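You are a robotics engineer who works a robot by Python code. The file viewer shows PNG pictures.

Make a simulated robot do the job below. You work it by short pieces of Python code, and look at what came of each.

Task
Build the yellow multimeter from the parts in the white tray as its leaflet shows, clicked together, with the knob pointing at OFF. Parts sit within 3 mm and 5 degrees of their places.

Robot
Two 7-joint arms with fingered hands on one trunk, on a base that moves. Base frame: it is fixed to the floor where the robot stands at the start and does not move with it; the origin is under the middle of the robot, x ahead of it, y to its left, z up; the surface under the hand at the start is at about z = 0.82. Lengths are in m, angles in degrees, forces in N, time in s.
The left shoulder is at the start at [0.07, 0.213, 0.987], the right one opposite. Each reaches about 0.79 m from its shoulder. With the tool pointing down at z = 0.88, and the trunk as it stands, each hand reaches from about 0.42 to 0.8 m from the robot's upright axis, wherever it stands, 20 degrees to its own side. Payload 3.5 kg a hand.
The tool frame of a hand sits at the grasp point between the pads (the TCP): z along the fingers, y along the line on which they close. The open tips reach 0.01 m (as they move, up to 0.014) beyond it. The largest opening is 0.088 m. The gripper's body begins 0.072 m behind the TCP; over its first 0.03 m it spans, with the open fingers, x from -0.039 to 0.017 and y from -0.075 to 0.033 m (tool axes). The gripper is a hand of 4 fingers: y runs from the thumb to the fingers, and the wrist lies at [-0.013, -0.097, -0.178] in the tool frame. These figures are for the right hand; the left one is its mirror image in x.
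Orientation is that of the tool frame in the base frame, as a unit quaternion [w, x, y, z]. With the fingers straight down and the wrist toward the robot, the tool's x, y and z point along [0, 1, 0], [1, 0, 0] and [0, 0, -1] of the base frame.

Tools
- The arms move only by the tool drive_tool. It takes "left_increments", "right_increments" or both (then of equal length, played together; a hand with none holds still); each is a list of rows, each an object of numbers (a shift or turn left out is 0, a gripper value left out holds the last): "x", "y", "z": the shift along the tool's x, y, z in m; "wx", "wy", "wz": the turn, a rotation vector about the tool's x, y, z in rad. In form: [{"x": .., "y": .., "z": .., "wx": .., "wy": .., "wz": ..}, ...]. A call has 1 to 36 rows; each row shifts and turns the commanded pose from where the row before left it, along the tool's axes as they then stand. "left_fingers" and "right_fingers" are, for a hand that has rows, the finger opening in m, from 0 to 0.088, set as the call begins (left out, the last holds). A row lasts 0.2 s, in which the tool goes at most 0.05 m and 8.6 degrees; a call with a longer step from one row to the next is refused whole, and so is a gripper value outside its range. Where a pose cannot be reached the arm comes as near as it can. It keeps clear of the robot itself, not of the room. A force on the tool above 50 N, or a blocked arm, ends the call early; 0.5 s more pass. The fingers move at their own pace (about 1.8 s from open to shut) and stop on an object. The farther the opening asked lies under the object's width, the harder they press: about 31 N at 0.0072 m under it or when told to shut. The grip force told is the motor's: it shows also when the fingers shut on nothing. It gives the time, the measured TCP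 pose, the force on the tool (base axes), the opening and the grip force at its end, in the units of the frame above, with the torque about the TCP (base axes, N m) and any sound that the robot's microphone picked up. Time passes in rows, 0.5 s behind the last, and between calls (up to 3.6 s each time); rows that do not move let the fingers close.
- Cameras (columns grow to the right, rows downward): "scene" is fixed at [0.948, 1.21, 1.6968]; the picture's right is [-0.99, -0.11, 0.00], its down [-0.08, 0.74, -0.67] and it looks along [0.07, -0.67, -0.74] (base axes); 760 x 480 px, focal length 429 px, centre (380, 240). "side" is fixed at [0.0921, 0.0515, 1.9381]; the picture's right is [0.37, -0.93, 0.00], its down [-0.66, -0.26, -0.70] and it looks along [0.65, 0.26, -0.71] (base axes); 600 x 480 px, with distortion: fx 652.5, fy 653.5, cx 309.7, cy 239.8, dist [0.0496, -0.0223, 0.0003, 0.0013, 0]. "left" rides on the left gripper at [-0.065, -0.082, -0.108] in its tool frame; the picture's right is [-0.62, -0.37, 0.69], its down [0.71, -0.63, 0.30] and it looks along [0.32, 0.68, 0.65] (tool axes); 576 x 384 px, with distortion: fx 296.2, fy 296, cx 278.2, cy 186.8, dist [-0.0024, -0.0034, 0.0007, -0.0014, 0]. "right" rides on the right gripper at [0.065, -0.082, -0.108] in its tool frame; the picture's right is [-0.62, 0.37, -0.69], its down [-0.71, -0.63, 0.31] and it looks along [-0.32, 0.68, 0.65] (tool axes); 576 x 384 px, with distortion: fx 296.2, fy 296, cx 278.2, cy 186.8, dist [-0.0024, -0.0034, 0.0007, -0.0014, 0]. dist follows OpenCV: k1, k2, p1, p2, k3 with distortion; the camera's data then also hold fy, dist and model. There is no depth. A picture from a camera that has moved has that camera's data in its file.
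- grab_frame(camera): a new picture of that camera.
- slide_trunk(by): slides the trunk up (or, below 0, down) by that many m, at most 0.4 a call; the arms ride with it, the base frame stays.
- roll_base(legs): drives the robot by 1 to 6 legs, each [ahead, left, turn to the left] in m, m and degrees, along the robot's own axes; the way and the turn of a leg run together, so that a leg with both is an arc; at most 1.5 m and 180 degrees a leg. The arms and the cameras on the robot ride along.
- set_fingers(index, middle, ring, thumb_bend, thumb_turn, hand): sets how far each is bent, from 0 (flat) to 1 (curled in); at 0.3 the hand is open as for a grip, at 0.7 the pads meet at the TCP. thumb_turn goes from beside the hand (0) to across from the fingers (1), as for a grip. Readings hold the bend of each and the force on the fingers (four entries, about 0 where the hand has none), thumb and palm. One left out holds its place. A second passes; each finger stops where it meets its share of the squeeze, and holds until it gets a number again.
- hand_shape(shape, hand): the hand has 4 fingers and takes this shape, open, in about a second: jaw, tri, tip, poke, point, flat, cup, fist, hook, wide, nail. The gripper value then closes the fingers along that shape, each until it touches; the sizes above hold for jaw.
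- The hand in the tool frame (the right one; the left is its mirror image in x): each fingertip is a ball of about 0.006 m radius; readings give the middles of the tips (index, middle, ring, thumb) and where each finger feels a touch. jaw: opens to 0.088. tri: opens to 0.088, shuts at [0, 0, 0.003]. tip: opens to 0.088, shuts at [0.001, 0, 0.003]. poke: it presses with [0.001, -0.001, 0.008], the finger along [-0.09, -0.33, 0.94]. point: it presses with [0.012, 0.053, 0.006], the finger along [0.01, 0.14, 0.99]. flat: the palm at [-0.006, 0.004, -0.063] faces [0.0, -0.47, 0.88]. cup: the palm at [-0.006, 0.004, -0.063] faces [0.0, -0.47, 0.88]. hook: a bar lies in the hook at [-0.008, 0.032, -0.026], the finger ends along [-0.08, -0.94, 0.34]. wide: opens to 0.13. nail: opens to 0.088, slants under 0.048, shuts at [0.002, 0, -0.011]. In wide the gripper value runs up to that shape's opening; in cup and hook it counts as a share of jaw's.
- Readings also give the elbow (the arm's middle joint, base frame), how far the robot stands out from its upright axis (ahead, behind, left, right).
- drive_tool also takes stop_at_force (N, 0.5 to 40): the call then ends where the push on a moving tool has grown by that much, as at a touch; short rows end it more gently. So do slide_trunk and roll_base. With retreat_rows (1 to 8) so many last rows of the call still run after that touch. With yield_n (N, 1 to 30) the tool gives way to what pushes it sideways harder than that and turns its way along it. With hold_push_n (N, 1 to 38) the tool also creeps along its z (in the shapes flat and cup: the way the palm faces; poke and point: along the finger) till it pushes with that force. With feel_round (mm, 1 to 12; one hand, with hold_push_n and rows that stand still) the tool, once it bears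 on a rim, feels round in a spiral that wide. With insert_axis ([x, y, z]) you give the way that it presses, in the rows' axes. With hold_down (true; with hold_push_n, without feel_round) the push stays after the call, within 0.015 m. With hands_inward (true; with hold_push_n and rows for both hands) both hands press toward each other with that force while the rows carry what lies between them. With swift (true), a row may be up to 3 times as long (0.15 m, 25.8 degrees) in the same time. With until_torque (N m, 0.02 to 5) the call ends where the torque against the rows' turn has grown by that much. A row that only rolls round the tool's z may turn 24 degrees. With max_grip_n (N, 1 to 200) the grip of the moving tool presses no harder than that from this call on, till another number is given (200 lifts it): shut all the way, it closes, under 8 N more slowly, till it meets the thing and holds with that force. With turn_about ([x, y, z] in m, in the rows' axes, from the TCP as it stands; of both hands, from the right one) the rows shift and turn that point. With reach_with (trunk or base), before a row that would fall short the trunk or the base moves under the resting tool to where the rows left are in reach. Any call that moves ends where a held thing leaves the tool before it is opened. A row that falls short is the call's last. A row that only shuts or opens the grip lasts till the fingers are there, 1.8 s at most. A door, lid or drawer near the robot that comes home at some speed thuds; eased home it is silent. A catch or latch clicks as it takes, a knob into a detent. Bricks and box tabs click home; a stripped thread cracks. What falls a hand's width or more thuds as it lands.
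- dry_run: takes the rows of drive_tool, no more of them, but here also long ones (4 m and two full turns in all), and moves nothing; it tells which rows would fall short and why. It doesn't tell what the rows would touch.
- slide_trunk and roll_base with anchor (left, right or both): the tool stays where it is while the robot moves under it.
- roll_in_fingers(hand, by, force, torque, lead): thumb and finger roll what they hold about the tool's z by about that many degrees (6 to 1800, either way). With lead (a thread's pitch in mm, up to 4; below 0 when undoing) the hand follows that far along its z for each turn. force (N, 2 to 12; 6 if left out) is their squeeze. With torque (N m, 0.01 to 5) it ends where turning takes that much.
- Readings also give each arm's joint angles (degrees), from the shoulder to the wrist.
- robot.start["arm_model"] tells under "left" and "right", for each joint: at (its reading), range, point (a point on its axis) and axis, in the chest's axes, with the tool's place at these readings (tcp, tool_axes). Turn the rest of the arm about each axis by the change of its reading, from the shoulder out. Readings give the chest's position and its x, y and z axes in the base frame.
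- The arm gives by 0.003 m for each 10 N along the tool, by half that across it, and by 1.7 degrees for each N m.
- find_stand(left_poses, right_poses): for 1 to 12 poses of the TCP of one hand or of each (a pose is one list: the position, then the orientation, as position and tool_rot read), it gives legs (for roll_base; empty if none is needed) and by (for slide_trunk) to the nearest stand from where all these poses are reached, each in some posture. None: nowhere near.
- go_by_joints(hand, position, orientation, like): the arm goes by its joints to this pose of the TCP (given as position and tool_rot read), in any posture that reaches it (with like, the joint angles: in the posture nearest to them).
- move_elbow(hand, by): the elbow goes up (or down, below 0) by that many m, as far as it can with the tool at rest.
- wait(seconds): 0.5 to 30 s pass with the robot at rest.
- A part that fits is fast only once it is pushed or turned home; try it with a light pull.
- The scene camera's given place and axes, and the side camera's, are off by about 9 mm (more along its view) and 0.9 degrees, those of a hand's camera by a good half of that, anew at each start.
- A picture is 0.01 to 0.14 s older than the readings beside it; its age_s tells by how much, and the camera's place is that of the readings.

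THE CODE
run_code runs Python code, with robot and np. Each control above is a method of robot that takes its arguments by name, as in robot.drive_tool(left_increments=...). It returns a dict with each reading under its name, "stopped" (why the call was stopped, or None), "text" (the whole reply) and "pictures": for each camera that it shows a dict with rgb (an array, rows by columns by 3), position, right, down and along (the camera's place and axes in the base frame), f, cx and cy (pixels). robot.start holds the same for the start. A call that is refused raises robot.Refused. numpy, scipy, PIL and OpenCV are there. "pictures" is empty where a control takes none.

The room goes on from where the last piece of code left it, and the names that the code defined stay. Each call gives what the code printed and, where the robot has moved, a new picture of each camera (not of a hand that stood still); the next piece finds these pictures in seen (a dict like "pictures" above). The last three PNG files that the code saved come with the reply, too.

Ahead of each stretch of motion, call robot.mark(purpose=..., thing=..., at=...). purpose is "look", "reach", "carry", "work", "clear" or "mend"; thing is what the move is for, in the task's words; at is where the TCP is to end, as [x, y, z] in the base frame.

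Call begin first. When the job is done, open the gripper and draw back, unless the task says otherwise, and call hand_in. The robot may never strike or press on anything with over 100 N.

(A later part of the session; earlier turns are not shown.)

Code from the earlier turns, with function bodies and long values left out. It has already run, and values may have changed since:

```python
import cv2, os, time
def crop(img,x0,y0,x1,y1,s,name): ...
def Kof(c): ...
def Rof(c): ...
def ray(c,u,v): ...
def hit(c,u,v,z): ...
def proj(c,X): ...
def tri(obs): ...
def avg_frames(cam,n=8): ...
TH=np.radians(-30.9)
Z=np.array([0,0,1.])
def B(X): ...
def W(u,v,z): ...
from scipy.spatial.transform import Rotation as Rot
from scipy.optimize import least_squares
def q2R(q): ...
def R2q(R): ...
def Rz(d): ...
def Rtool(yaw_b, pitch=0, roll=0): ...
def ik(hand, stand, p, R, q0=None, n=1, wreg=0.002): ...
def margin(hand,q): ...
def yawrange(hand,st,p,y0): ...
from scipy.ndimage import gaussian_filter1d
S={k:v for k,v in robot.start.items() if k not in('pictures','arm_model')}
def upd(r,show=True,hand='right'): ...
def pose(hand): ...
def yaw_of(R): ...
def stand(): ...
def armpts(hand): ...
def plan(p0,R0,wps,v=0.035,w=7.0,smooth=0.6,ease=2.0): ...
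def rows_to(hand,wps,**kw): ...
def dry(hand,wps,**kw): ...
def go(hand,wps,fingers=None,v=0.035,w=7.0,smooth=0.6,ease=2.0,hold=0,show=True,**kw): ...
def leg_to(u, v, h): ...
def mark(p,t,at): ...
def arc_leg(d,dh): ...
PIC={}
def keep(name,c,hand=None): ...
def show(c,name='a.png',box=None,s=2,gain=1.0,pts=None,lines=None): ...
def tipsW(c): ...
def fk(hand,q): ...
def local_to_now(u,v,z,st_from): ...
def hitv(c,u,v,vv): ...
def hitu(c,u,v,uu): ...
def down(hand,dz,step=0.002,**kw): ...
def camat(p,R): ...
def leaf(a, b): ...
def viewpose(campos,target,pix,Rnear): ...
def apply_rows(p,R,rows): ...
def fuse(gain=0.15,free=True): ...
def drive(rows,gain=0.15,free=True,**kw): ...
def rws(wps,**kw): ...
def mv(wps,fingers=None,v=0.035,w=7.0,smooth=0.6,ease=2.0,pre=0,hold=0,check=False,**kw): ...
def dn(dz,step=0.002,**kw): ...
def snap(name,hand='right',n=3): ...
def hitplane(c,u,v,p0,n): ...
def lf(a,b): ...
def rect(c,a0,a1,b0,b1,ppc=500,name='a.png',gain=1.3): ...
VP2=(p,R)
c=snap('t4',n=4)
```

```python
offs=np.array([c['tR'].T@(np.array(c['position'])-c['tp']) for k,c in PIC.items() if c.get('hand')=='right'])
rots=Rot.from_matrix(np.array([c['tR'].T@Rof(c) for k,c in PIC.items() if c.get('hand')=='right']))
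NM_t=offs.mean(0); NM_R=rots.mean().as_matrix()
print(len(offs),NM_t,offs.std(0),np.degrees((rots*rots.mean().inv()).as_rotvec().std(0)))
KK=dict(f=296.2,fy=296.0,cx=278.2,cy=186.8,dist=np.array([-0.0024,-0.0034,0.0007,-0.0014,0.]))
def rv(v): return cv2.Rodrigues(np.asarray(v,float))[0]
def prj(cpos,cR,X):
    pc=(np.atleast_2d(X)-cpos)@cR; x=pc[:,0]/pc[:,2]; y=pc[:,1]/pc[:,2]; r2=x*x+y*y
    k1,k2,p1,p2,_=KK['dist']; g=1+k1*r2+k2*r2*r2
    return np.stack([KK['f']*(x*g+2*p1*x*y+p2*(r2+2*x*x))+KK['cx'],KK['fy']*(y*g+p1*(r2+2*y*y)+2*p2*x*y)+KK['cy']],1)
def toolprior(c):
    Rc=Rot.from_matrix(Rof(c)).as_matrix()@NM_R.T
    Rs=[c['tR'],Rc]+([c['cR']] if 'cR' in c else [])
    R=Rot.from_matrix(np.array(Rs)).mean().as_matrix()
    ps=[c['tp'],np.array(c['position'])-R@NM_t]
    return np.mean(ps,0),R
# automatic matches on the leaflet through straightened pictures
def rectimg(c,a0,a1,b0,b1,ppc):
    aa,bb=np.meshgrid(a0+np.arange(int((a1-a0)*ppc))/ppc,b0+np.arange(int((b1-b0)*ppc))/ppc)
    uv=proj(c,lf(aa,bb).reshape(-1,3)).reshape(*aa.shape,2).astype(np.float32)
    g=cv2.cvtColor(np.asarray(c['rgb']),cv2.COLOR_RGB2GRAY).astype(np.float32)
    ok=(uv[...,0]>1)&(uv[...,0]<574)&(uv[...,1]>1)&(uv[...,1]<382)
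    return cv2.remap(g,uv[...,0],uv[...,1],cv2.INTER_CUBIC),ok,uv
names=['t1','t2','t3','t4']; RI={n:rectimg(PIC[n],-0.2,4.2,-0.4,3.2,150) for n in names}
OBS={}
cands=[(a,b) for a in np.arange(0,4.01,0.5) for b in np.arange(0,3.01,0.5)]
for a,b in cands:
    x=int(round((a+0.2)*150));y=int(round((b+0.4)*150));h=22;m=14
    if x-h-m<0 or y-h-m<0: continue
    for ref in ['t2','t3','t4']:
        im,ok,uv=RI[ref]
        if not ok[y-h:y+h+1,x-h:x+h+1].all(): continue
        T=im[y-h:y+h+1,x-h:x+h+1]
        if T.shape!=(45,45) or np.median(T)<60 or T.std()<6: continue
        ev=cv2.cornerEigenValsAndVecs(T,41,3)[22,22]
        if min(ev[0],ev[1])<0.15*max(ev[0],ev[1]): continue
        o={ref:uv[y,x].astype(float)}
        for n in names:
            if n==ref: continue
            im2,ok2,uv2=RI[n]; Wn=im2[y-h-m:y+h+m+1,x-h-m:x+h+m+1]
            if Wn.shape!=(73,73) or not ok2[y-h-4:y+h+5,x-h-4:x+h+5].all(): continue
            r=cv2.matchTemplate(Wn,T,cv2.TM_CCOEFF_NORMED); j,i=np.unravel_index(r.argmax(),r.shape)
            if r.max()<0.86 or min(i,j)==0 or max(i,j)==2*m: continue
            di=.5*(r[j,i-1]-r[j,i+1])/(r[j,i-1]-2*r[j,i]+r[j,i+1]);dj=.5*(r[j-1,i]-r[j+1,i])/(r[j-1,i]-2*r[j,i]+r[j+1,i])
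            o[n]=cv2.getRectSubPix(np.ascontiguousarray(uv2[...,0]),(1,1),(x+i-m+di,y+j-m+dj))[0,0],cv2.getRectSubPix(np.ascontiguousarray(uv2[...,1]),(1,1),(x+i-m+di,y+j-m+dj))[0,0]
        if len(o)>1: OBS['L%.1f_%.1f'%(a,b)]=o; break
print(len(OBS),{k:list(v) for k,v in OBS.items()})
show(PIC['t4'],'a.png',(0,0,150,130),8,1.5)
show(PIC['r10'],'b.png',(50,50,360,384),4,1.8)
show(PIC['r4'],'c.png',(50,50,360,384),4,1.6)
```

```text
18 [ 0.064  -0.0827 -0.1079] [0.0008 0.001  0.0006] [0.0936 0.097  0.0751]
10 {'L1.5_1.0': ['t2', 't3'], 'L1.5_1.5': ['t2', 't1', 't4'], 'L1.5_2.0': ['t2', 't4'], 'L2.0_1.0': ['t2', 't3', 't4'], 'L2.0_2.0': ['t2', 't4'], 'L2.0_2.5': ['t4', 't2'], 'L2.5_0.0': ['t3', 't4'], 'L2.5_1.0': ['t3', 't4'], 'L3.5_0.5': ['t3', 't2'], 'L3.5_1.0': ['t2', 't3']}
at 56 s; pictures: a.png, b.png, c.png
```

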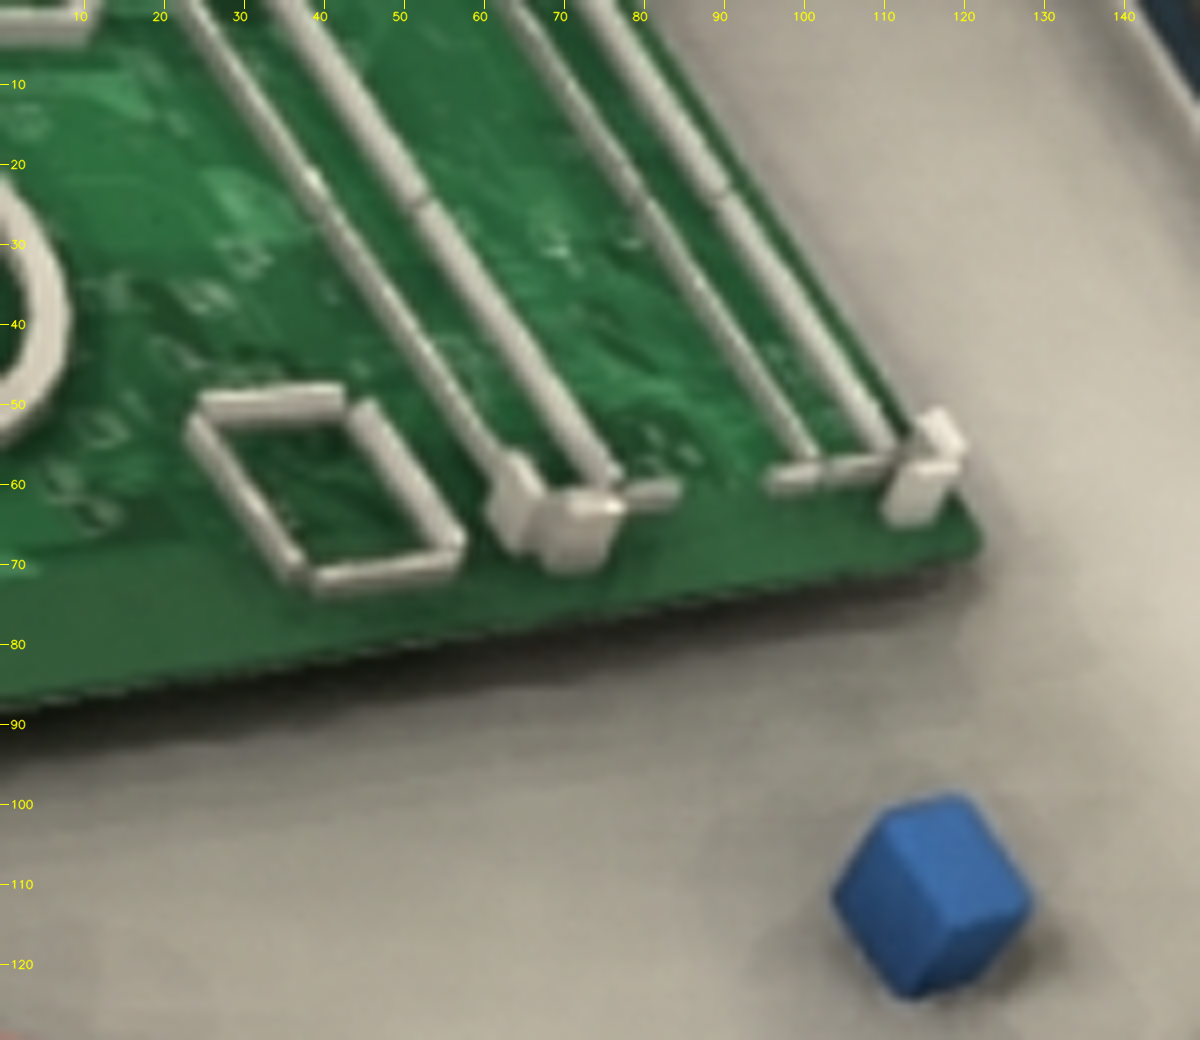

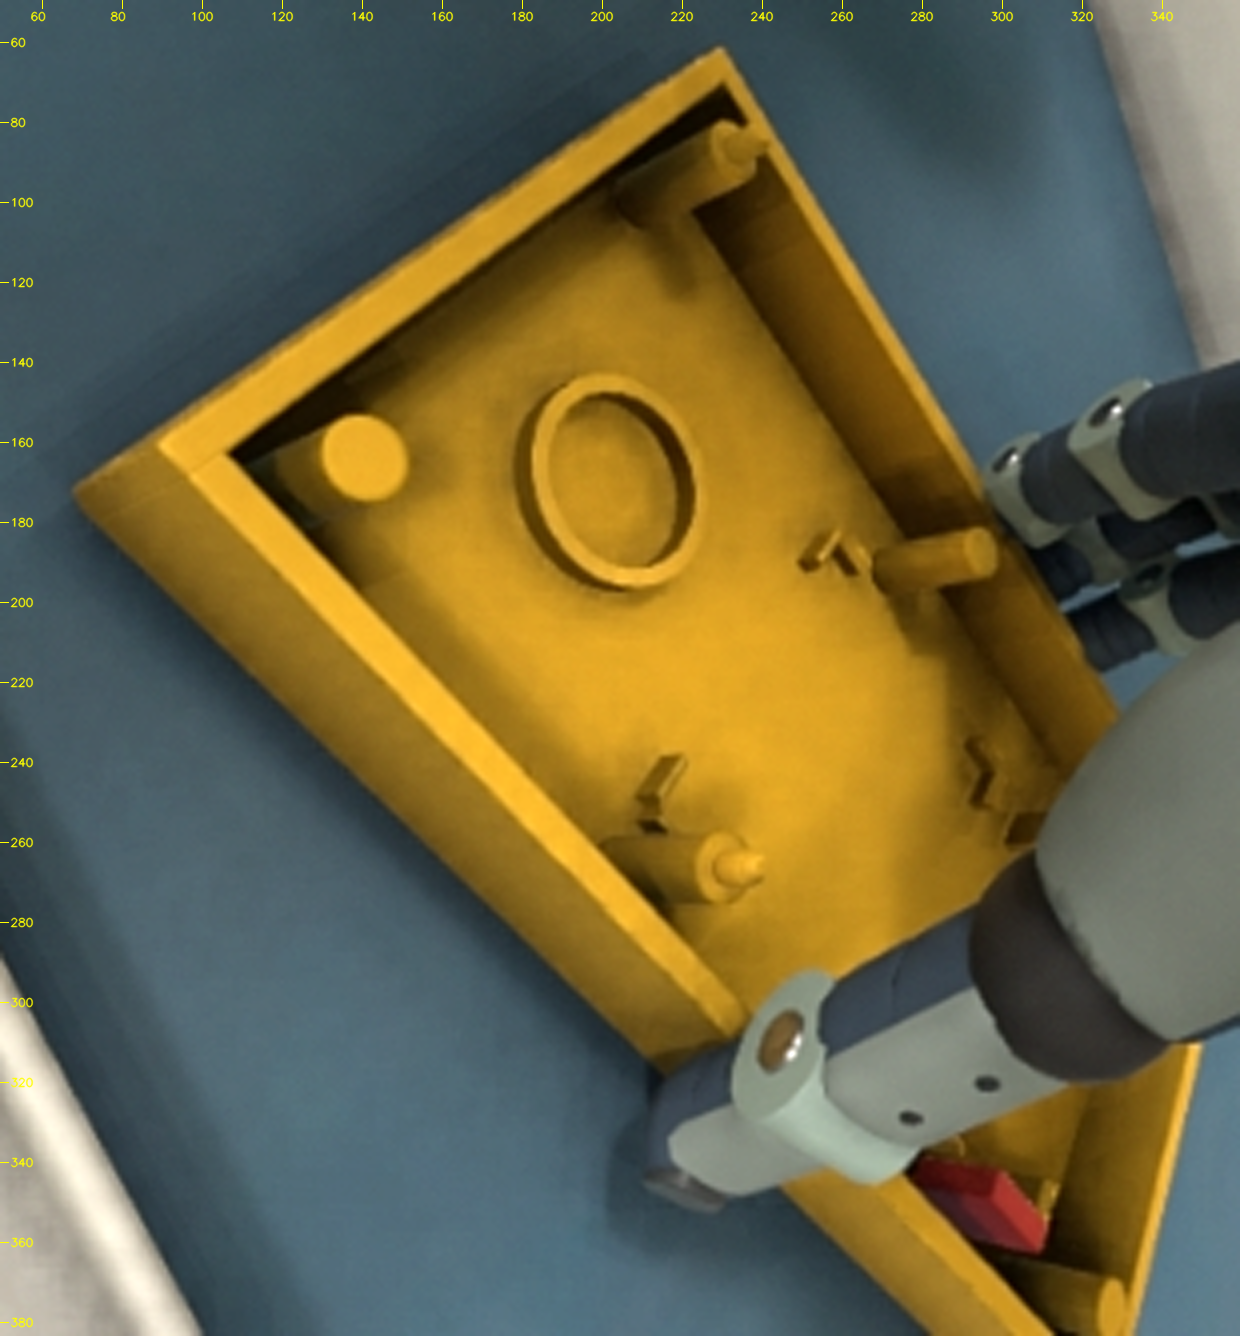

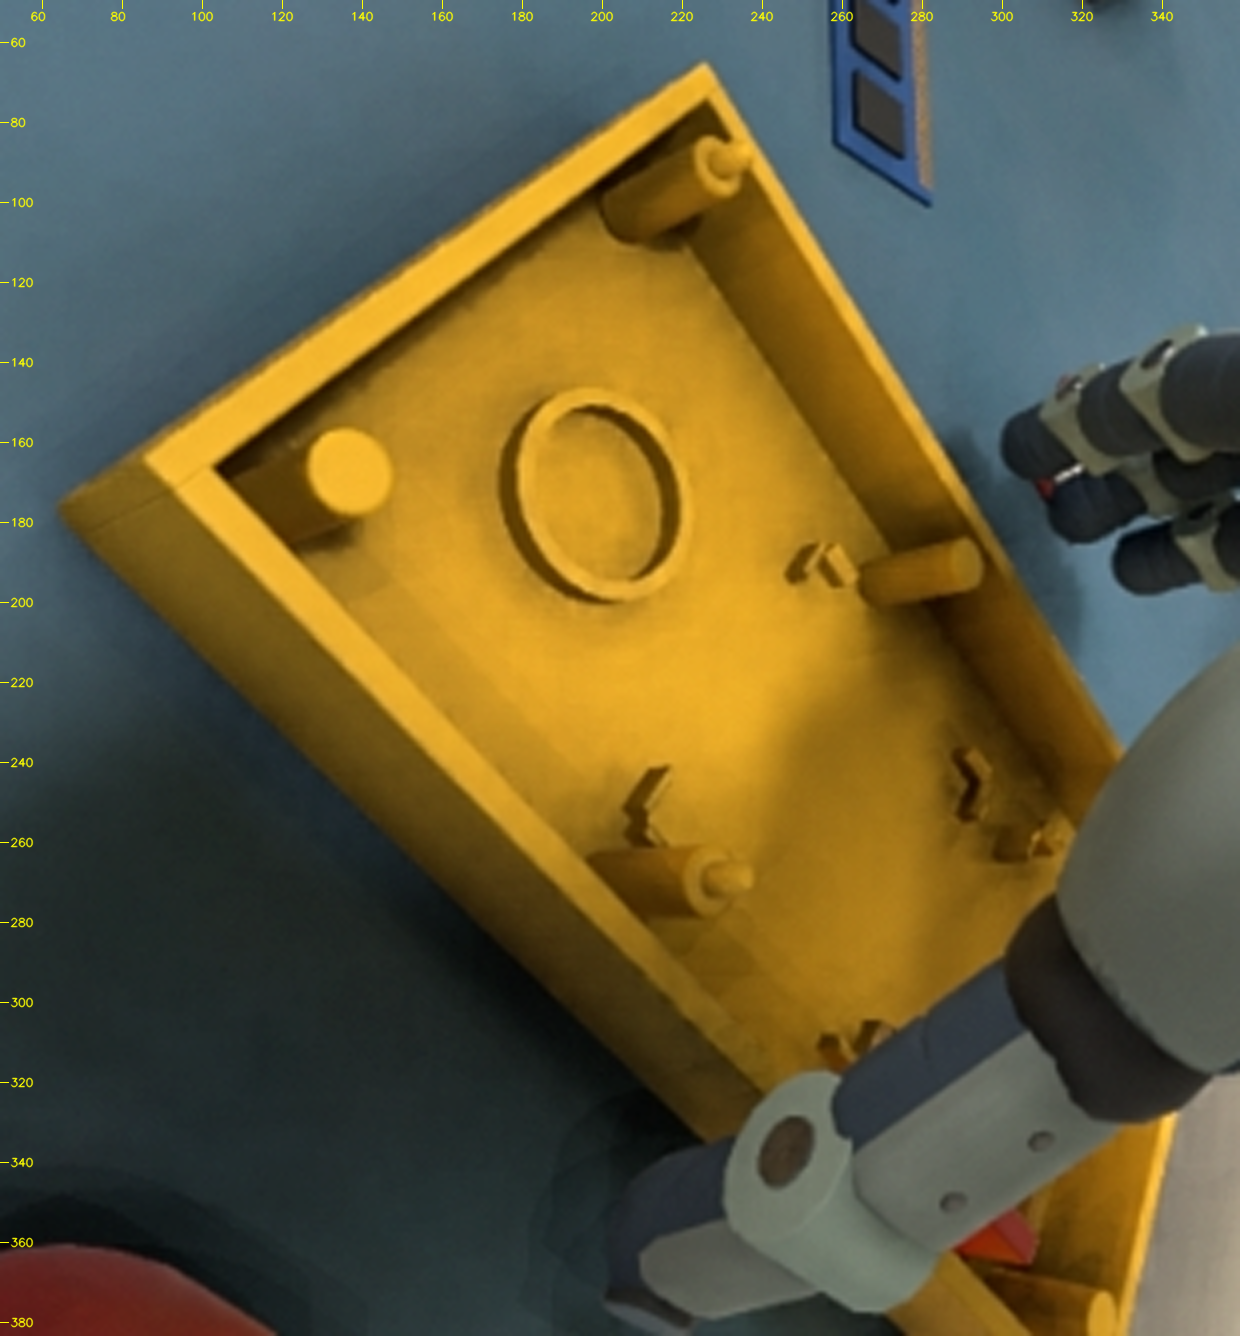

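```python
class LS:
    def __init__(s): s.v={}; s.pri={}
    def add(s,k,val,sig=None):
        s.v[k]=np.atleast_1d(np.array(val,float)).copy()
        if sig is not None: s.pri[k]=(s.v[k].copy(),np.array(sig,float))
    def solve(s,fun,free=None,loss='soft_l1',nfev=40):
        ks=[k for k in s.v if free is None or k in free]; sz=[len(s.v[k]) for k in ks]; ix=np.r_[0,np.cumsum(sz)]
        def unp(x):
            d=dict(s.v); d.update({k:x[ix[i]:ix[i+1]] for i,k in enumerate(ks)}); return d
        def f(x):
            d=unp(x); r=np.asarray(fun(d)).ravel()
            if loss: r=np.sign(r)*np.sqrt(8*np.log1p(r*r/8)) if loss=='cauchy' else np.sign(r)*np.sqrt(2*4*(np.sqrt(1+r*r/4)-1))
            return np.concatenate([r]+[(d[k]-s.pri[k][0])/s.pri[k][1] for k in ks if k in s.pri])
        x0=np.concatenate([s.v[k] for k in ks])
        def jac(x):
            f0=f(x); J=np.empty((len(f0),len(x)))
            for i in range(len(x)):
                y=x.copy(); y[i]+=1e-6; J[:,i]=(f(y)-f0)/1e-6
            return J
        o=least_squares(f,x0,jac=jac,x_scale='jac',max_nfev=nfev); s.v=unp(o.x)
        C=np.linalg.pinv(o.jac.T@o.jac); sd=np.sqrt(np.diag(C)); s.sd={k:sd[ix[i]:ix[i+1]] for i,k in enumerate(ks)}; s.cost=o.cost
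        return s.v
def frame(x): # x: u,v,z,yaw(rad, from bench normal)
    return W(x[0],x[1],x[2]),rv([0,0,TH+x[3]])
SO={'s2':('new',dict(oNL=(36.6,90.5),oNR=(51,222.3),oFL=(240.3,122.3),oFR=(260,200.8),iNL=(43.7,96.7),iNR=(57.3,216.1),iFL=(237.8,126.2),iFR=(256,197.7),bNR=(45.3,229.5),pNR=(69.9,201.8),pML=(154.6,120.3),pFL=(236,131.1),pFR=(250.6,190.8),pMR=(155.7,196.8),ring=(96.5,162.3))),
's1':('new',dict(oNL=(148,110.3),oNR=(21.3,197.7),oFL=(276.7,273.5),oFR=(230.5,376),iNL=(148.4,117.6),iNR=(34.2,198),iFL=(271.5,273.9),bNR=(11.5,203.3),pNR=(61.3,197.2),pML=(207.7,204.6),pFL=(266.5,276.9),ring=(125.7,194.3))),
't1':('new',dict(oFR=(108.3,72),bFR=(99.5,84),pFL=(65,8),pFR=(94,61.2))),
'r3':('old',dict(oNL=(142.5,107.2),oNR=(20,191.7),oFL=(271.5,266.4),iNL=(143,114.4),iNR=(32.8,192),bNR=(10.7,197.5),pNR=(59.2,191.3),pML=(203.1,198.9),pFL=(262.3,269.5),ring=(121.5,189.1),bFR=(217,362.7),pFR=(227.3,342.3),pMR=(134.2,258.9))),
'r4':('old',dict(oNL=(225.8,64.8),oNR=(85.2,163.5),iNL=(226.5,74.2),iNR=(102.8,166),bNR=(63.8,176.3),pNR=(136.9,167.5),pML=(290.8,190.7),ring=(200.3,172.8),pMR=(227.4,269.5))),
'r10':('held',dict(oNL=(229.7,61),oNR=(88.7,160.5),iNL=(230.6,70),iNR=(106.7,162.7),bNR=(67.5,172),pNR=(140.9,163.8),pML=(294.8,187.3),ring=(203.7,169),pMR=(230.3,266.1)))}
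OBS['pcbc']={'t1':(173,363),'t4':(122.3,67.3)}
OBS['pcbg1']={'t1':(126.3,321),'t4':(52.3,24.8)}
OBS['pcbg2']={'t1':(160.5,312.7),'t4':(89.7,23.8)}
TIPO=[([0.0051,0.0494,0.0018],(296.3,173.0)),([-0.0092,0.0502,0.0034],(308.8,189.6)),([-0.023,0.0502,-0.0002],(325.3,202.6)),
 ([0.0059,0.0694,-0.0108],(320.3,147.7)),([-0.0087,0.0705,-0.011],(333.9,163.8)),([-0.0233,0.0694,-0.0115],(346.7,178.8))]
def shellpt(k,d):
    L,Wd,H,t=d['dim']; sx=-1 if 'N' in k[1:] else 1; sy=1 if k[-1]=='L' else -1
    if k[0]=='o': return [sx*L/2,sy*Wd/2,H]
    if k[0]=='i': return [sx*(L/2-t),sy*(Wd/2-t),H]
    if k[0]=='b': return [sx*L/2,sy*Wd/2,0]
    if k=='ring': return d['ring']
    return [d['post']['NMF'.index(k[1])],sy*d['post'][3],d['post'][4]]
pics=['r3','r4','r10','s1','s2','t1','t2','t3','t4']; TP={n:toolprior(PIC[n]) for n in pics}
ls=LS(); ls.add('ht',NM_t,0.004); ls.add('hr',[0,0,0],np.radians(0.4))
for n in pics: ls.add('dp'+n,[0,0,0],0.0005); ls.add('dr'+n,[0,0,0],np.radians(0.08))
ls.add('dim',[.163,.083,.02,.003]);ls.add('post',[-.07,-.01,.07,.031,.019]);ls.add('ring',[-.045,0,.006]);ls.add('zb',0.82)
ls.add('old',[.817,.4915,.02]);ls.add('new',[.545,1.476,.35]);ls.add('held',[.545,1.476,.35]);ls.add('heldt',[0,0,0],[0.02,0.02,0.0007])
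for k,o in OBS.items(): ls.add(k,tri([(PIC[n],*uv) for n,uv in o.items()])[0])
def campose(n,d):
    p,R=TP[n]; R=rv(d['dr'+n])@R; return p+d['dp'+n]+R@d['ht'],R@NM_R@rv(d['hr'])
def res(d,verbose=False):
    out=[]; cp={n:campose(n,d) for n in pics}
    for n,(w,o) in SO.items():
        x=d[w]; p,R=frame([x[0],x[1],d['zb'][0],x[2]])
        if w=='held': R=R@rv([d['heldt'][0],d['heldt'][1],0]); p=p+Z*d['heldt'][2]
        e=prj(*cp[n],np.array([shellpt(k,d) for k in o])@R.T+p)-np.array(list(o.values())); out.append(e.ravel()/0.3)
        if verbose: print(n,e.std().round(2),np.abs(e).max().round(2))
    for k,o in OBS.items():
        for n,uv in o.items():
            e=prj(*cp[n],d[k])[0]-uv; out.append(e/0.3)
            if verbose and np.abs(e).max()>0.5: print(k,n,e.round(1))
    e=prj(d['ht'],NM_R@rv(d['hr']),np.array([t for t,_ in TIPO]))-np.array([u for _,u in TIPO]); out.append(e.ravel()/0.9)
    if verbose: print('tips',e.round(1).tolist())
    return np.concatenate(out)
d=ls.solve(res); res(d,True)
for k in ['ht','hr','dim','post','ring','zb','old','new','held','heldt']: print(k,d[k],ls.sd[k])
for n in pics: print(n,(B(d['dp'+n])*1e3).round(1),np.degrees(B(d['dr'+n])).round(2))
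print(ls.cost,[B(d[k]) for k in('pcbc','pcbg1','pcbg2')])
```

```text
s2 1.84 8.99
s1 0.89 2.72
t1 0.3 0.63
r3 2.71 8.49
r4 3.15 9.12
r10 3.0 8.77
L2.0_1.0 t2 [-0.1  0.7]
L3.5_0.5 t2 [ 0.1 -0.5]
L3.5_1.0 t2 [ 0.2 -2.2]
L3.5_1.0 t3 [-0.1  1.1]
tips [[0.3, 0.4], [-0.2, -0.0], [0.0, 0.3], [-0.0, -0.5], [-0.1, -1.0], [-0.4, 0.7]]
ht [ 0.0658 -0.0862 -0.1094] [0.0005 0.0005 0.0005]
hr [-0.0008 -0.0055  0.0056] [0.0021 0.0018 0.0012]
dim [0.1633 0.0838 0.0176 0.0034] [0.0008 0.0004 0.0002 0.    ]
post [-0.0717 -0.0128  0.0721  0.0307  0.0184] [0.0003 0.0003 0.0004 0.0002 0.0003]
ring [-0.0501 -0.0001  0.0042] [0.0003 0.0004 0.0006]
zb [0.8221] [0.001]
old [0.8144 0.4883 0.0071] [0.0007 0.0008 0.0022]
new [0.5422 1.4747 0.3601] [0.0006 0.0009 0.0021]
held [0.5424 1.478  0.3592] [0.0006 0.001  0.0027]
heldt [ 0.0171  0.0054 -0.0004] [0.0044 0.0047 0.0005]
r3 [ 0.1 -0.2 -0.2] [0.03 0.07 0.01]
r4 [-0.1  0.2 -0.1] [-0.1  -0.01 -0.01]
r10 [0.  0.  0.2] [-0. -0.  0.]
s1 [-0.2  0.2 -0.3] [ 0.05 -0.03  0.01]
s2 [ 0.2 -0.2  0.4] [-0.02 -0.08 -0.02]
t1 [ 0.  -0.  -0.3] [0.   0.01 0.01]
t2 [ 0.5  0.2 -0.4] [-0.09  0.03  0.13]
t3 [-0.6  0.1  0.2] [ 0.12  0.   -0.09]
t4 [ 0.1 -0.3  0.5] [ 0.02 -0.05 -0.04]
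683.6352447180348 [array([0.6529, 1.1959, 0.8332]), array([0.6226, 1.2318, 0.8346]), array([0.6484, 1.2318, 0.835 ])]
at 56 s; pictures: none, as the robot has not moved
```

```python
def shellpt(k,d):
    L,Wd,H,t=d['dim']; sx=-1 if 'N' in k[1:] else 1; sy=1 if k[-1]=='L' else -1
    if k[0]=='o': return [sx*L/2,sy*Wd/2,H]
    if k[0]=='i': return [sx*(L/2-t),sy*(Wd/2-t),H]
    if k[0]=='b': return [sx*L/2,sy*Wd/2,0]
    if k=='ring': return d['ring']
    return [d[k][0],d[k][1],d['ph'][0]]
del ls.v['post']; ls.add('ph',0.018)
for k,v in dict(pNR=(-.071,-.031),pML=(-.01,.031),pMR=(-.013,-.031),pFL=(.071,.031),pFR=(.071,-.031)).items(): ls.add(k,v)
del OBS['L3.5_1.0']; del ls.v['L3.5_1.0']
d=ls.solve(res); res(d,True)
for k in ['ht','hr','dim','ph','pNR','pML','pMR','pFL','pFR','ring','zb','old','new','held','heldt']: print(k,d[k],ls.sd[k])
for n in pics: print(n,(B(d['dp'+n])*1e3).round(1),np.degrees(B(d['dr'+n])).round(2))
print(ls.cost,[B(d[k]) for k in('pcbc','pcbg1','pcbg2')])
```

```text
s2 0.33 0.77
s1 0.39 1.55
t1 0.4 0.81
r3 1.13 5.58
r4 0.18 0.34
r10 0.17 0.3
L3.5_0.5 t3 [-0.1  0.8]
L3.5_0.5 t2 [ 0.2 -1.1]
tips [[0.5, 0.4], [-0.1, -0.1], [0.0, 0.1], [-0.0, -0.4], [-0.2, -0.9], [-0.6, 0.7]]
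ht [ 0.0665 -0.0874 -0.1085] [0.0005 0.0005 0.0005]
hr [0.0021 0.0016 0.0065] [0.002  0.0018 0.0012]
dim [0.163  0.0835 0.0168 0.0034] [0.0008 0.0004 0.0002 0.    ]
ph [0.0179] [0.0004]
pNR [-0.0717 -0.0308] [0.0003 0.0002]
pML [-0.0098  0.031 ] [0.0002 0.0003]
pMR [-0.02   -0.0309] [0.0002 0.0002]
pFL [0.0719 0.0308] [0.0005 0.0003]
pFR [ 0.0715 -0.031 ] [0.0005 0.0003]
ring [-0.0501  0.0002  0.003 ] [0.0003 0.0003 0.0006]
zb [0.8239] [0.001]
old [0.814  0.4874 0.0096] [0.0007 0.0008 0.0022]
new [0.5422 1.4743 0.3611] [0.0006 0.0009 0.0021]
held [0.5426 1.4759 0.3607] [0.0006 0.001  0.0026]
heldt [ 0.0057 -0.      0.0002] [0.0032 0.0035 0.0005]
r3 [-0.  -0.7 -0.1] [ 0.04  0.03 -0.02]
r4 [ 0.   0.8 -0.2] [0.01 0.01 0.02]
r10 [ 0.   0.  -0.1] [-0. -0.  0.]
s1 [-0.   0.2  0.1] [ 0.03 -0.05 -0.02]
s2 [ 0.4 -0.3  0.2] [-0.02 -0.03 -0.01]
t1 [-0.3  0.1 -0.1] [0.   0.02 0.07]
t2 [ 0.  -0.  -0.3] [-0.06  0.03  0.06]
t3 [-0.2  0.2  0.3] [ 0.1  -0.02 -0.05]
t4 [ 0.1 -0.2  0.1] [-0.01 -0.01 -0.01]
105.90847083283424 [array([0.6533, 1.1962, 0.8325]), array([0.623 , 1.2323, 0.8336]), array([0.6489, 1.2322, 0.8342])]
at 56 s; pictures: none, as the robot has not moved
```

```python
from scipy.ndimage import map_coordinates
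from scipy.spatial import ConvexHull
del SO['r3'][1]['bFR']; del SO['s1'][1]['oFR']
d=ls.solve(res); res(d,True)
for k in ['ht','hr','dim','ph','pNR','pML','pMR','pFL','pFR','ring','zb','new']: print(k,d[k],ls.sd[k])
HE={'t':d['ht'].copy(),'R':NM_R@rv(d['hr'])}
CP={n:campose(n,d) for n in pics}
def cam(n):
    if n in CP: return CP[n]
    p,R=toolprior(PIC[n]); return p+R@HE['t'],R@HE['R']
def cdict(n,cp=None):
    p,R=cam(n) if cp is None else cp
    return dict(KK,position=p,right=R[:,0],down=R[:,1],along=R[:,2],rgb=PIC[n]['rgb'])
def seg(a,b,n=12,m=0.08):
    t=np.linspace(m,1-m,n)[:,None]; return np.array(a,float)*(1-t)+np.array(b,float)*t
def circ(c,r,n=36,a0=0,a1=360):
    a=np.radians(np.linspace(a0,a1,n,endpoint=(a1-a0)%360!=0)); return np.array(c,float)+r*np.stack([np.cos(a),np.sin(a),0*a],1)
def rectc(cx,cy,lx,ly,z):
    return np.array([[cx-lx/2,cy-ly/2,z],[cx+lx/2,cy-ly/2,z],[cx+lx/2,cy+ly/2,z],[cx-lx/2,cy+ly/2,z]])
def boxv(lx,ly,z0,z1,cx=0,cy=0): return np.r_[rectc(cx,cy,lx,ly,z0),rectc(cx,cy,lx,ly,z1)]
def cylv(r,z0,z1,cx=0,cy=0,n=48): return np.r_[circ([cx,cy,z0],r,n),circ([cx,cy,z1],r,n)]
HANDPOLY=np.array([[576,384],[576,190],[478,152],[395,124],[370,132],[365,190],[340,203],[300,250],[286,280],[300,320],[345,315],[420,285],[440,345],[478,384]])
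def handmask(n,extra=3):
    c=PIC[n]; m=np.zeros((384,576),np.uint8); cv2.fillPoly(m,[HANDPOLY],1)
    uv=prj(HE['t'],HE['R'],c['tips']); dz=((c['tips']-HE['t'])@HE['R'])[:,2]
    for i,b in enumerate([(385,150),(385,175),(385,190),(310,285)]):
        r=int(296*0.0065/dz[i]+extra); cv2.line(m,tuple(int(x) for x in uv[i]),b,1,2*r)
        mid=uv[i]+0.3*(np.array(b)-uv[i]); cv2.line(m,tuple(int(x) for x in mid),b,1,int(2*r*1.5))
    return m
def measure(img,uv,nrm,w,rng,thr=3.0,mask=None):
    s=np.arange(-rng-1.5,rng+1.51,0.25); tg=np.stack([nrm[:,1],-nrm[:,0]],1)
    prof=0
    for o in (-0.8,0,0.8):
        Pp=uv[:,None,:]+s[None,:,None]*nrm[:,None,:]+o*tg[:,None,:]
        prof=prof+np.stack([map_coordinates(img[...,k],[Pp[...,1],Pp[...,0]],order=1,mode='nearest') for k in range(3)],-1)/3
    g=gaussian_filter1d(prof,2.2,axis=1,order=1,mode='nearest')*4
    g=np.linalg.norm(g,axis=2)/1.7 if w is None else g@np.array(w,float)
    loc=np.zeros_like(g,bool); loc[:,1:-1]=(g[:,1:-1]>=g[:,:-2])&(g[:,1:-1]>g[:,2:]); loc&=np.abs(s)<=rng
    sc=np.where(loc,g*np.exp(-.5*(s/(0.8*rng))**2),-1); j=np.clip(sc.argmax(1),1,len(s)-2); i=np.arange(len(uv))
    den=g[i,j-1]-2*g[i,j]+g[i,j+1]; off=s[j]+0.25*np.where(den<0,.5*(g[i,j-1]-g[i,j+1])/np.minimum(den,-1e-9),0)
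    ok=(sc[i,j]>0)&(g[i,j]>thr)&(uv[:,0]>2)&(uv[:,0]<573)&(uv[:,1]>2)&(uv[:,1]<381)
    if mask is not None: ok&=mask[np.clip(uv[:,1].round().astype(int),0,383),np.clip(uv[:,0].round().astype(int),0,575)]==0
    return uv+off[:,None]*nrm,ok
class Cur:
    # curve: fn(d)->N x 3; left of the travel (seen from above) is 'inside'; w: rgb weights, positive if inside is brighter
    def __init__(s,pic,fn,w=None,hull=False,sig=0.4,thr=3.0,keep=None,mask=True,step=2.5): s.__dict__.update(pic=pic,fn=fn,w=w,hull=hull,sig=sig,thr=thr,keep=keep,mask=mask,step=step)
    def pts(s,d):
        X=s.fn(d); return X[s.ia]*(1-s.t)+X[s.ib]*s.t if s.hull else X
    def assoc(s,d,cp,rng):
        X=s.fn(d); uv=prj(*cp,X)
        if s.hull:
            h=ConvexHull(uv).vertices[::-1]; a=uv[h]; b=np.roll(a,-1,0); Ln=np.linalg.norm(b-a,axis=1); cs=np.r_[0,np.cumsum(Ln)]
            q=np.arange(0.5,cs[-1],s.step); k=np.searchsorted(cs,q)-1; t=(q-cs[k])/Ln[k]
            good=(Ln[k]<5)|((t*Ln[k]>1.5)&((1-t)*Ln[k]>1.5)); k=k[good];t=t[good]
            s.ia=h[k];s.ib=np.roll(h,-1)[k];s.t=t[:,None]; tg=(b-a)[k]; uv=prj(*cp,s.pts(d))
        else: tg=np.gradient(uv,axis=0)
        tg=tg/np.linalg.norm(tg,axis=1)[:,None]; s.n=np.stack([tg[:,1],-tg[:,0]],1)
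        s.m,s.ok=measure(np.asarray(PIC[s.pic]['rgb'],np.float32),uv,s.n,s.w,rng,s.thr,handmask(s.pic) if s.mask is True else s.mask)
        if s.keep is not None: s.ok&=s.keep(uv)
    def res(s,d,cp): return (((prj(*cp,s.pts(d))-s.m)*s.n).sum(1)/s.sig)[s.ok]
def efit(l,curves,camf,rngs=(4,2.5,1.5,1.2),free=None,extra=None,verbose=True):
    names=sorted({c.pic for c in curves})
    for rng in rngs:
        cps={n:camf(n,l.v) for n in names}
        for c in curves: c.assoc(l.v,cps[c.pic],rng)
        def f(d):
            cps={n:camf(n,d) for n in names}
            return np.concatenate([c.res(d,cps[c.pic]) for c in curves]+([np.ravel(extra(d))] if extra else []))
        l.solve(f,free,loss='cauchy',nfev=12)
    if verbose:
        for n in names:
            cp=camf(n,l.v); r=np.concatenate([c.res(l.v,cp)*c.sig for c in curves if c.pic==n]); print('  fit',n,'n',len(r),'med|e| %.2f rms %.2f'%(np.median(np.abs(r)),r.std()))
    return l.v
def overlay(n,l,curves,camf,name='a.png',box=None,s=6,gain=1.5,more=None,pad=12):
    cp=camf(n,l.v); cs=[c for c in curves if c.pic==n]
    L=[]
    for c in cs:
        uv=prj(*cp,c.pts(l.v)); L.append(uv)
    al=np.concatenate(L)
    if box is None: box=(al[:,0].min()-pad,al[:,1].min()-pad,al[:,0].max()+pad,al[:,1].max()+pad)
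    box=(max(box[0],0),max(box[1],0),min(box[2],576),min(box[3],384))
    if s is None: s=min(12,int(1400/max(box[2]-box[0],box[3]-box[1])))
    show(PIC[n],name,box,s,gain,lines=L+([(prj(*cp,m),(255,0,255)) for m in more] if more else []))
def XF(x,Pl):
    p,R=frame(x); return np.asarray(Pl)@R.T+p
def rimcurves(n,pose_fn,dim_fn):
    cs=[]
    for i in range(4):
        def fo(d,i=i):
            L,Wd,H,t=dim_fn(d); r=rectc(0,0,L,Wd,H); return pose_fn(d,seg(r[i],r[(i+1)%4],24 if i%2==0 else 14,0.04))
        def fi(d,i=i):
            L,Wd,H,t=dim_fn(d); r=rectc(0,0,L-2*t,Wd-2*t,H); return pose_fn(d,seg(r[i],r[(i+1)%4],24 if i%2==0 else 14,0.06))
        cs+=[Cur(n,fo,(1,0,0)),Cur(n,fi,(-1,0,0))]
    return cs
c=cdict('t4'); c8=cdict('r8')
print('buzzer',tri([(c,79.8,326.5),(c8,12,227)]),B(tri([(c,79.8,326.5),(c8,12,227)])[0]))
show(PIC['r8'],'a.png',(0,110,180,384),5,1.5)
show(PIC['t4'],'b.png',(0,190,220,384),6,1.4)
```

```text
s2 0.31 0.87
s1 0.38 1.35
t1 0.31 0.7
r3 0.2 0.5
r4 0.19 0.4
r10 0.17 0.32
L3.5_0.5 t3 [-0.1  0.8]
L3.5_0.5 t2 [ 0.2 -1.1]
tips [[0.5, 0.4], [-0.1, -0.1], [0.0, 0.2], [0.0, -0.4], [-0.2, -0.9], [-0.6, 0.7]]
ht [ 0.0665 -0.0869 -0.1091] [0.0005 0.0005 0.0005]
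hr [-0.0008 -0.0012  0.0055] [0.0021 0.0019 0.0012]
dim [0.1626 0.0833 0.0173 0.0034] [0.0008 0.0004 0.0002 0.    ]
ph [0.0184] [0.0004]
pNR [-0.0715 -0.0307] [0.0003 0.0002]
pML [-0.0097  0.0309] [0.0002 0.0003]
pMR [-0.0197 -0.0309] [0.0002 0.0002]
pFL [0.0719 0.0307] [0.0005 0.0003]
pFR [ 0.0717 -0.031 ] [0.0005 0.0003]
ring [-0.0499  0.0002  0.0035] [0.0003 0.0003 0.0006]
zb [0.8233] [0.001]
new [0.542  1.4739 0.36  ] [0.0006 0.0009 0.0022]
buzzer (array([1.0017, 0.6295, 0.8333]), [array([-0.3,  0.4]), array([0.3, 0.1])]) [0.5362 1.0546 0.8333]
at 56 s; pictures: a.png, b.png
```

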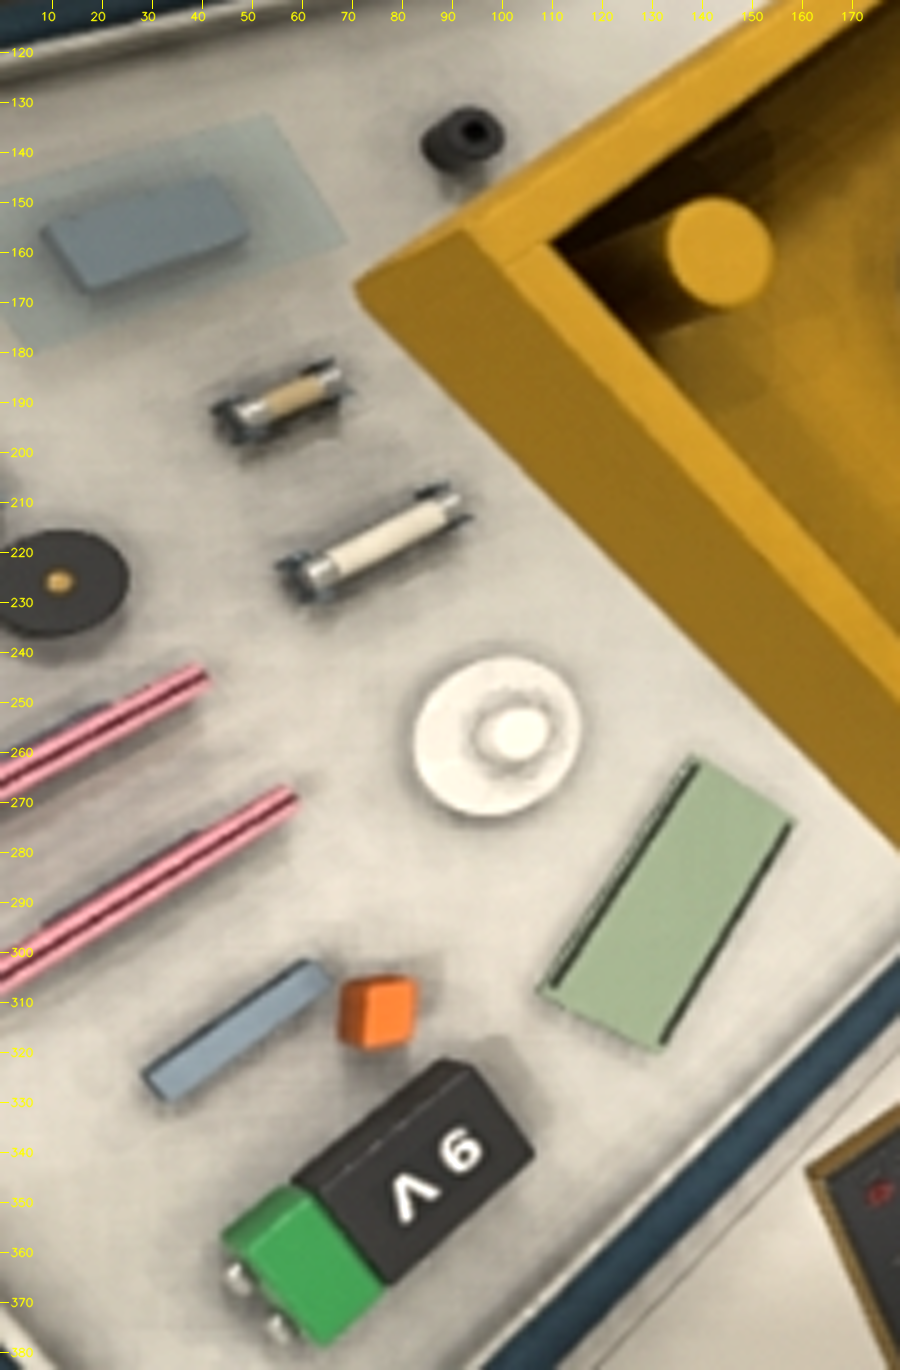

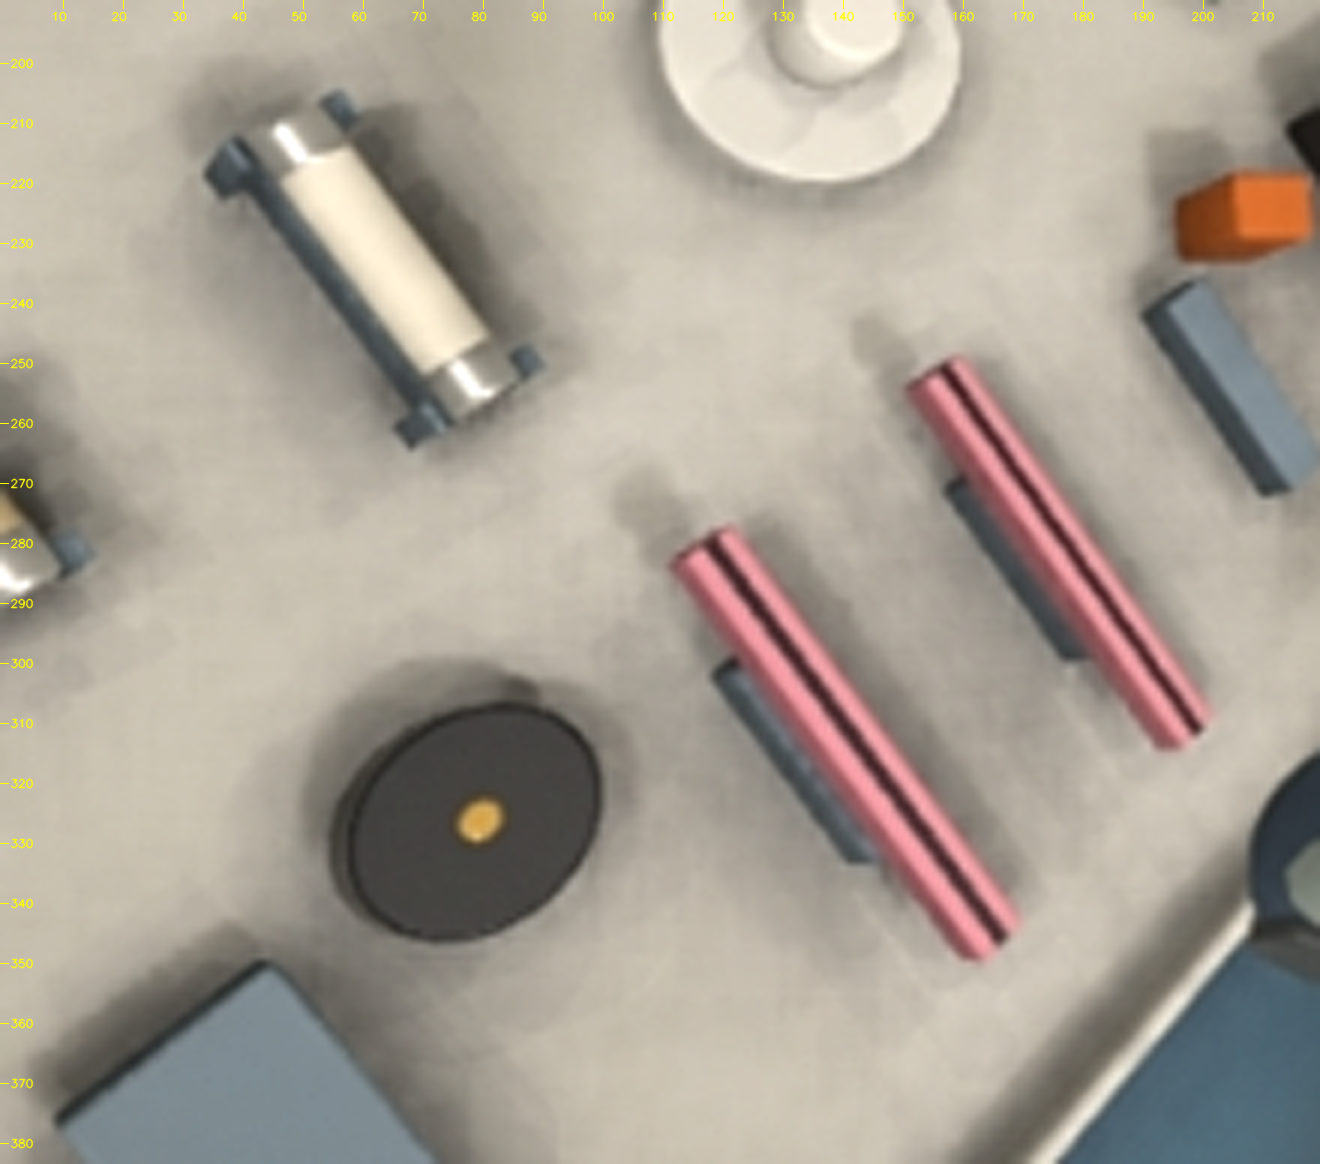

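```python
def shellpose(d,w,Pl):
    x=d[w]; p,R=frame([x[0],x[1],d['zb'][0],x[2]])
    if w=='held': R=R@rv([d['heldt'][0],d['heldt'][1],0]); p=p+Z*d['heldt'][2]
    return np.asarray(Pl)@R.T+p
ls.add('rr',[0.0095,0.0115]); ls.add('zf',0.002)
curves=[]
for n in ['r3','r4','r10','s1','s2']:
    w=SO[n][0]; pf=lambda d,Pl,w=w: shellpose(d,w,Pl)
    curves+=rimcurves(n,pf,lambda d:d['dim'])
    p,R=frame([ls.v[w][0],ls.v[w][1],0.82,ls.v[w][2]]); v=R.T@(CP[n][0]-p)-np.array([-0.05,0,0]); az=np.degrees(np.arctan2(v[1],v[0]))
    rc=lambda d,z:[d['ring'][0],d['ring'][1],z]
    curves+=[Cur(n,lambda d,pf=pf,az=az:pf(d,circ(rc(d,d['ring'][2]),d['rr'][0],24,az+120,az+240)),(-1,0,0)),
             Cur(n,lambda d,pf=pf,az=az:pf(d,circ(rc(d,d['ring'][2]),d['rr'][1],24,az-60,az+60)),(1,0,0))]
    if n in('r4','r10'):
        curves+=[Cur(n,lambda d,pf=pf,az=az:pf(d,circ(rc(d,d['zf'][0]),d['rr'][0],20,az+130,az+230)),(1,0,0)),
             Cur(n,lambda d,pf=pf,az=az:pf(d,circ(rc(d,d['zf'][0]),d['rr'][1],20,az-50,az+50)),(-1,0,0))]
    # bottom of the near long wall
    if n!='s2' or True: curves.append(Cur(n,lambda d,pf=pf:pf(d,seg([-d['dim'][0]/2,-d['dim'][1]/2,0],[d['dim'][0]/2,-d['dim'][1]/2,0],24,0.04)),(1,0,-1)))
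ls.v['ring'][2]=0.0045
d=efit(ls,curves,campose,rngs=(2.5,1.5,1.2),extra=res)
for k in ['ht','hr','dim','ph','pNR','pML','pMR','pFL','pFR','ring','rr','zf','zb','new']: print(k,d[k].round(5),ls.sd[k].round(5))
overlay('r10',ls,curves,campose,'a.png',(50,50,300,300),5.5,1.7)
overlay('s2',ls,curves,campose,'b.png',None,6,1.7)
```

```text
fit r10 n 190 med|e| 0.10 rms 0.17
  fit r3 n 203 med|e| 0.07 rms 0.12
  fit r4 n 196 med|e| 0.10 rms 0.20
  fit s1 n 188 med|e| 0.06 rms 0.15
  fit s2 n 223 med|e| 0.07 rms 0.12
ht [ 0.0667 -0.0871 -0.1087] [0.0004 0.0005 0.0004]
hr [-0.0005  0.0011  0.0055] [0.0018 0.0012 0.0011]
dim [0.1627 0.0834 0.0179 0.0034] [0.0007 0.0004 0.0001 0.    ]
ph [0.0189] [0.0003]
pNR [-0.0715 -0.0306] [0.0003 0.0002]
pML [-0.0098  0.0311] [0.0002 0.0003]
pMR [-0.0198 -0.0306] [0.0002 0.0002]
pFL [0.0718 0.0309] [0.0004 0.0003]
pFR [ 0.0717 -0.0308] [0.0004 0.0002]
ring [-0.0497 -0.0001  0.0054] [0.0002 0.0001 0.0002]
rr [0.0104 0.0121] [0.0001 0.0001]
zf [0.0021] [0.0002]
zb [0.823] [0.0009]
new [0.5422 1.4738 0.3597] [0.0006 0.0008 0.002 ]
at 56 s; pictures: a.png, b.png
```

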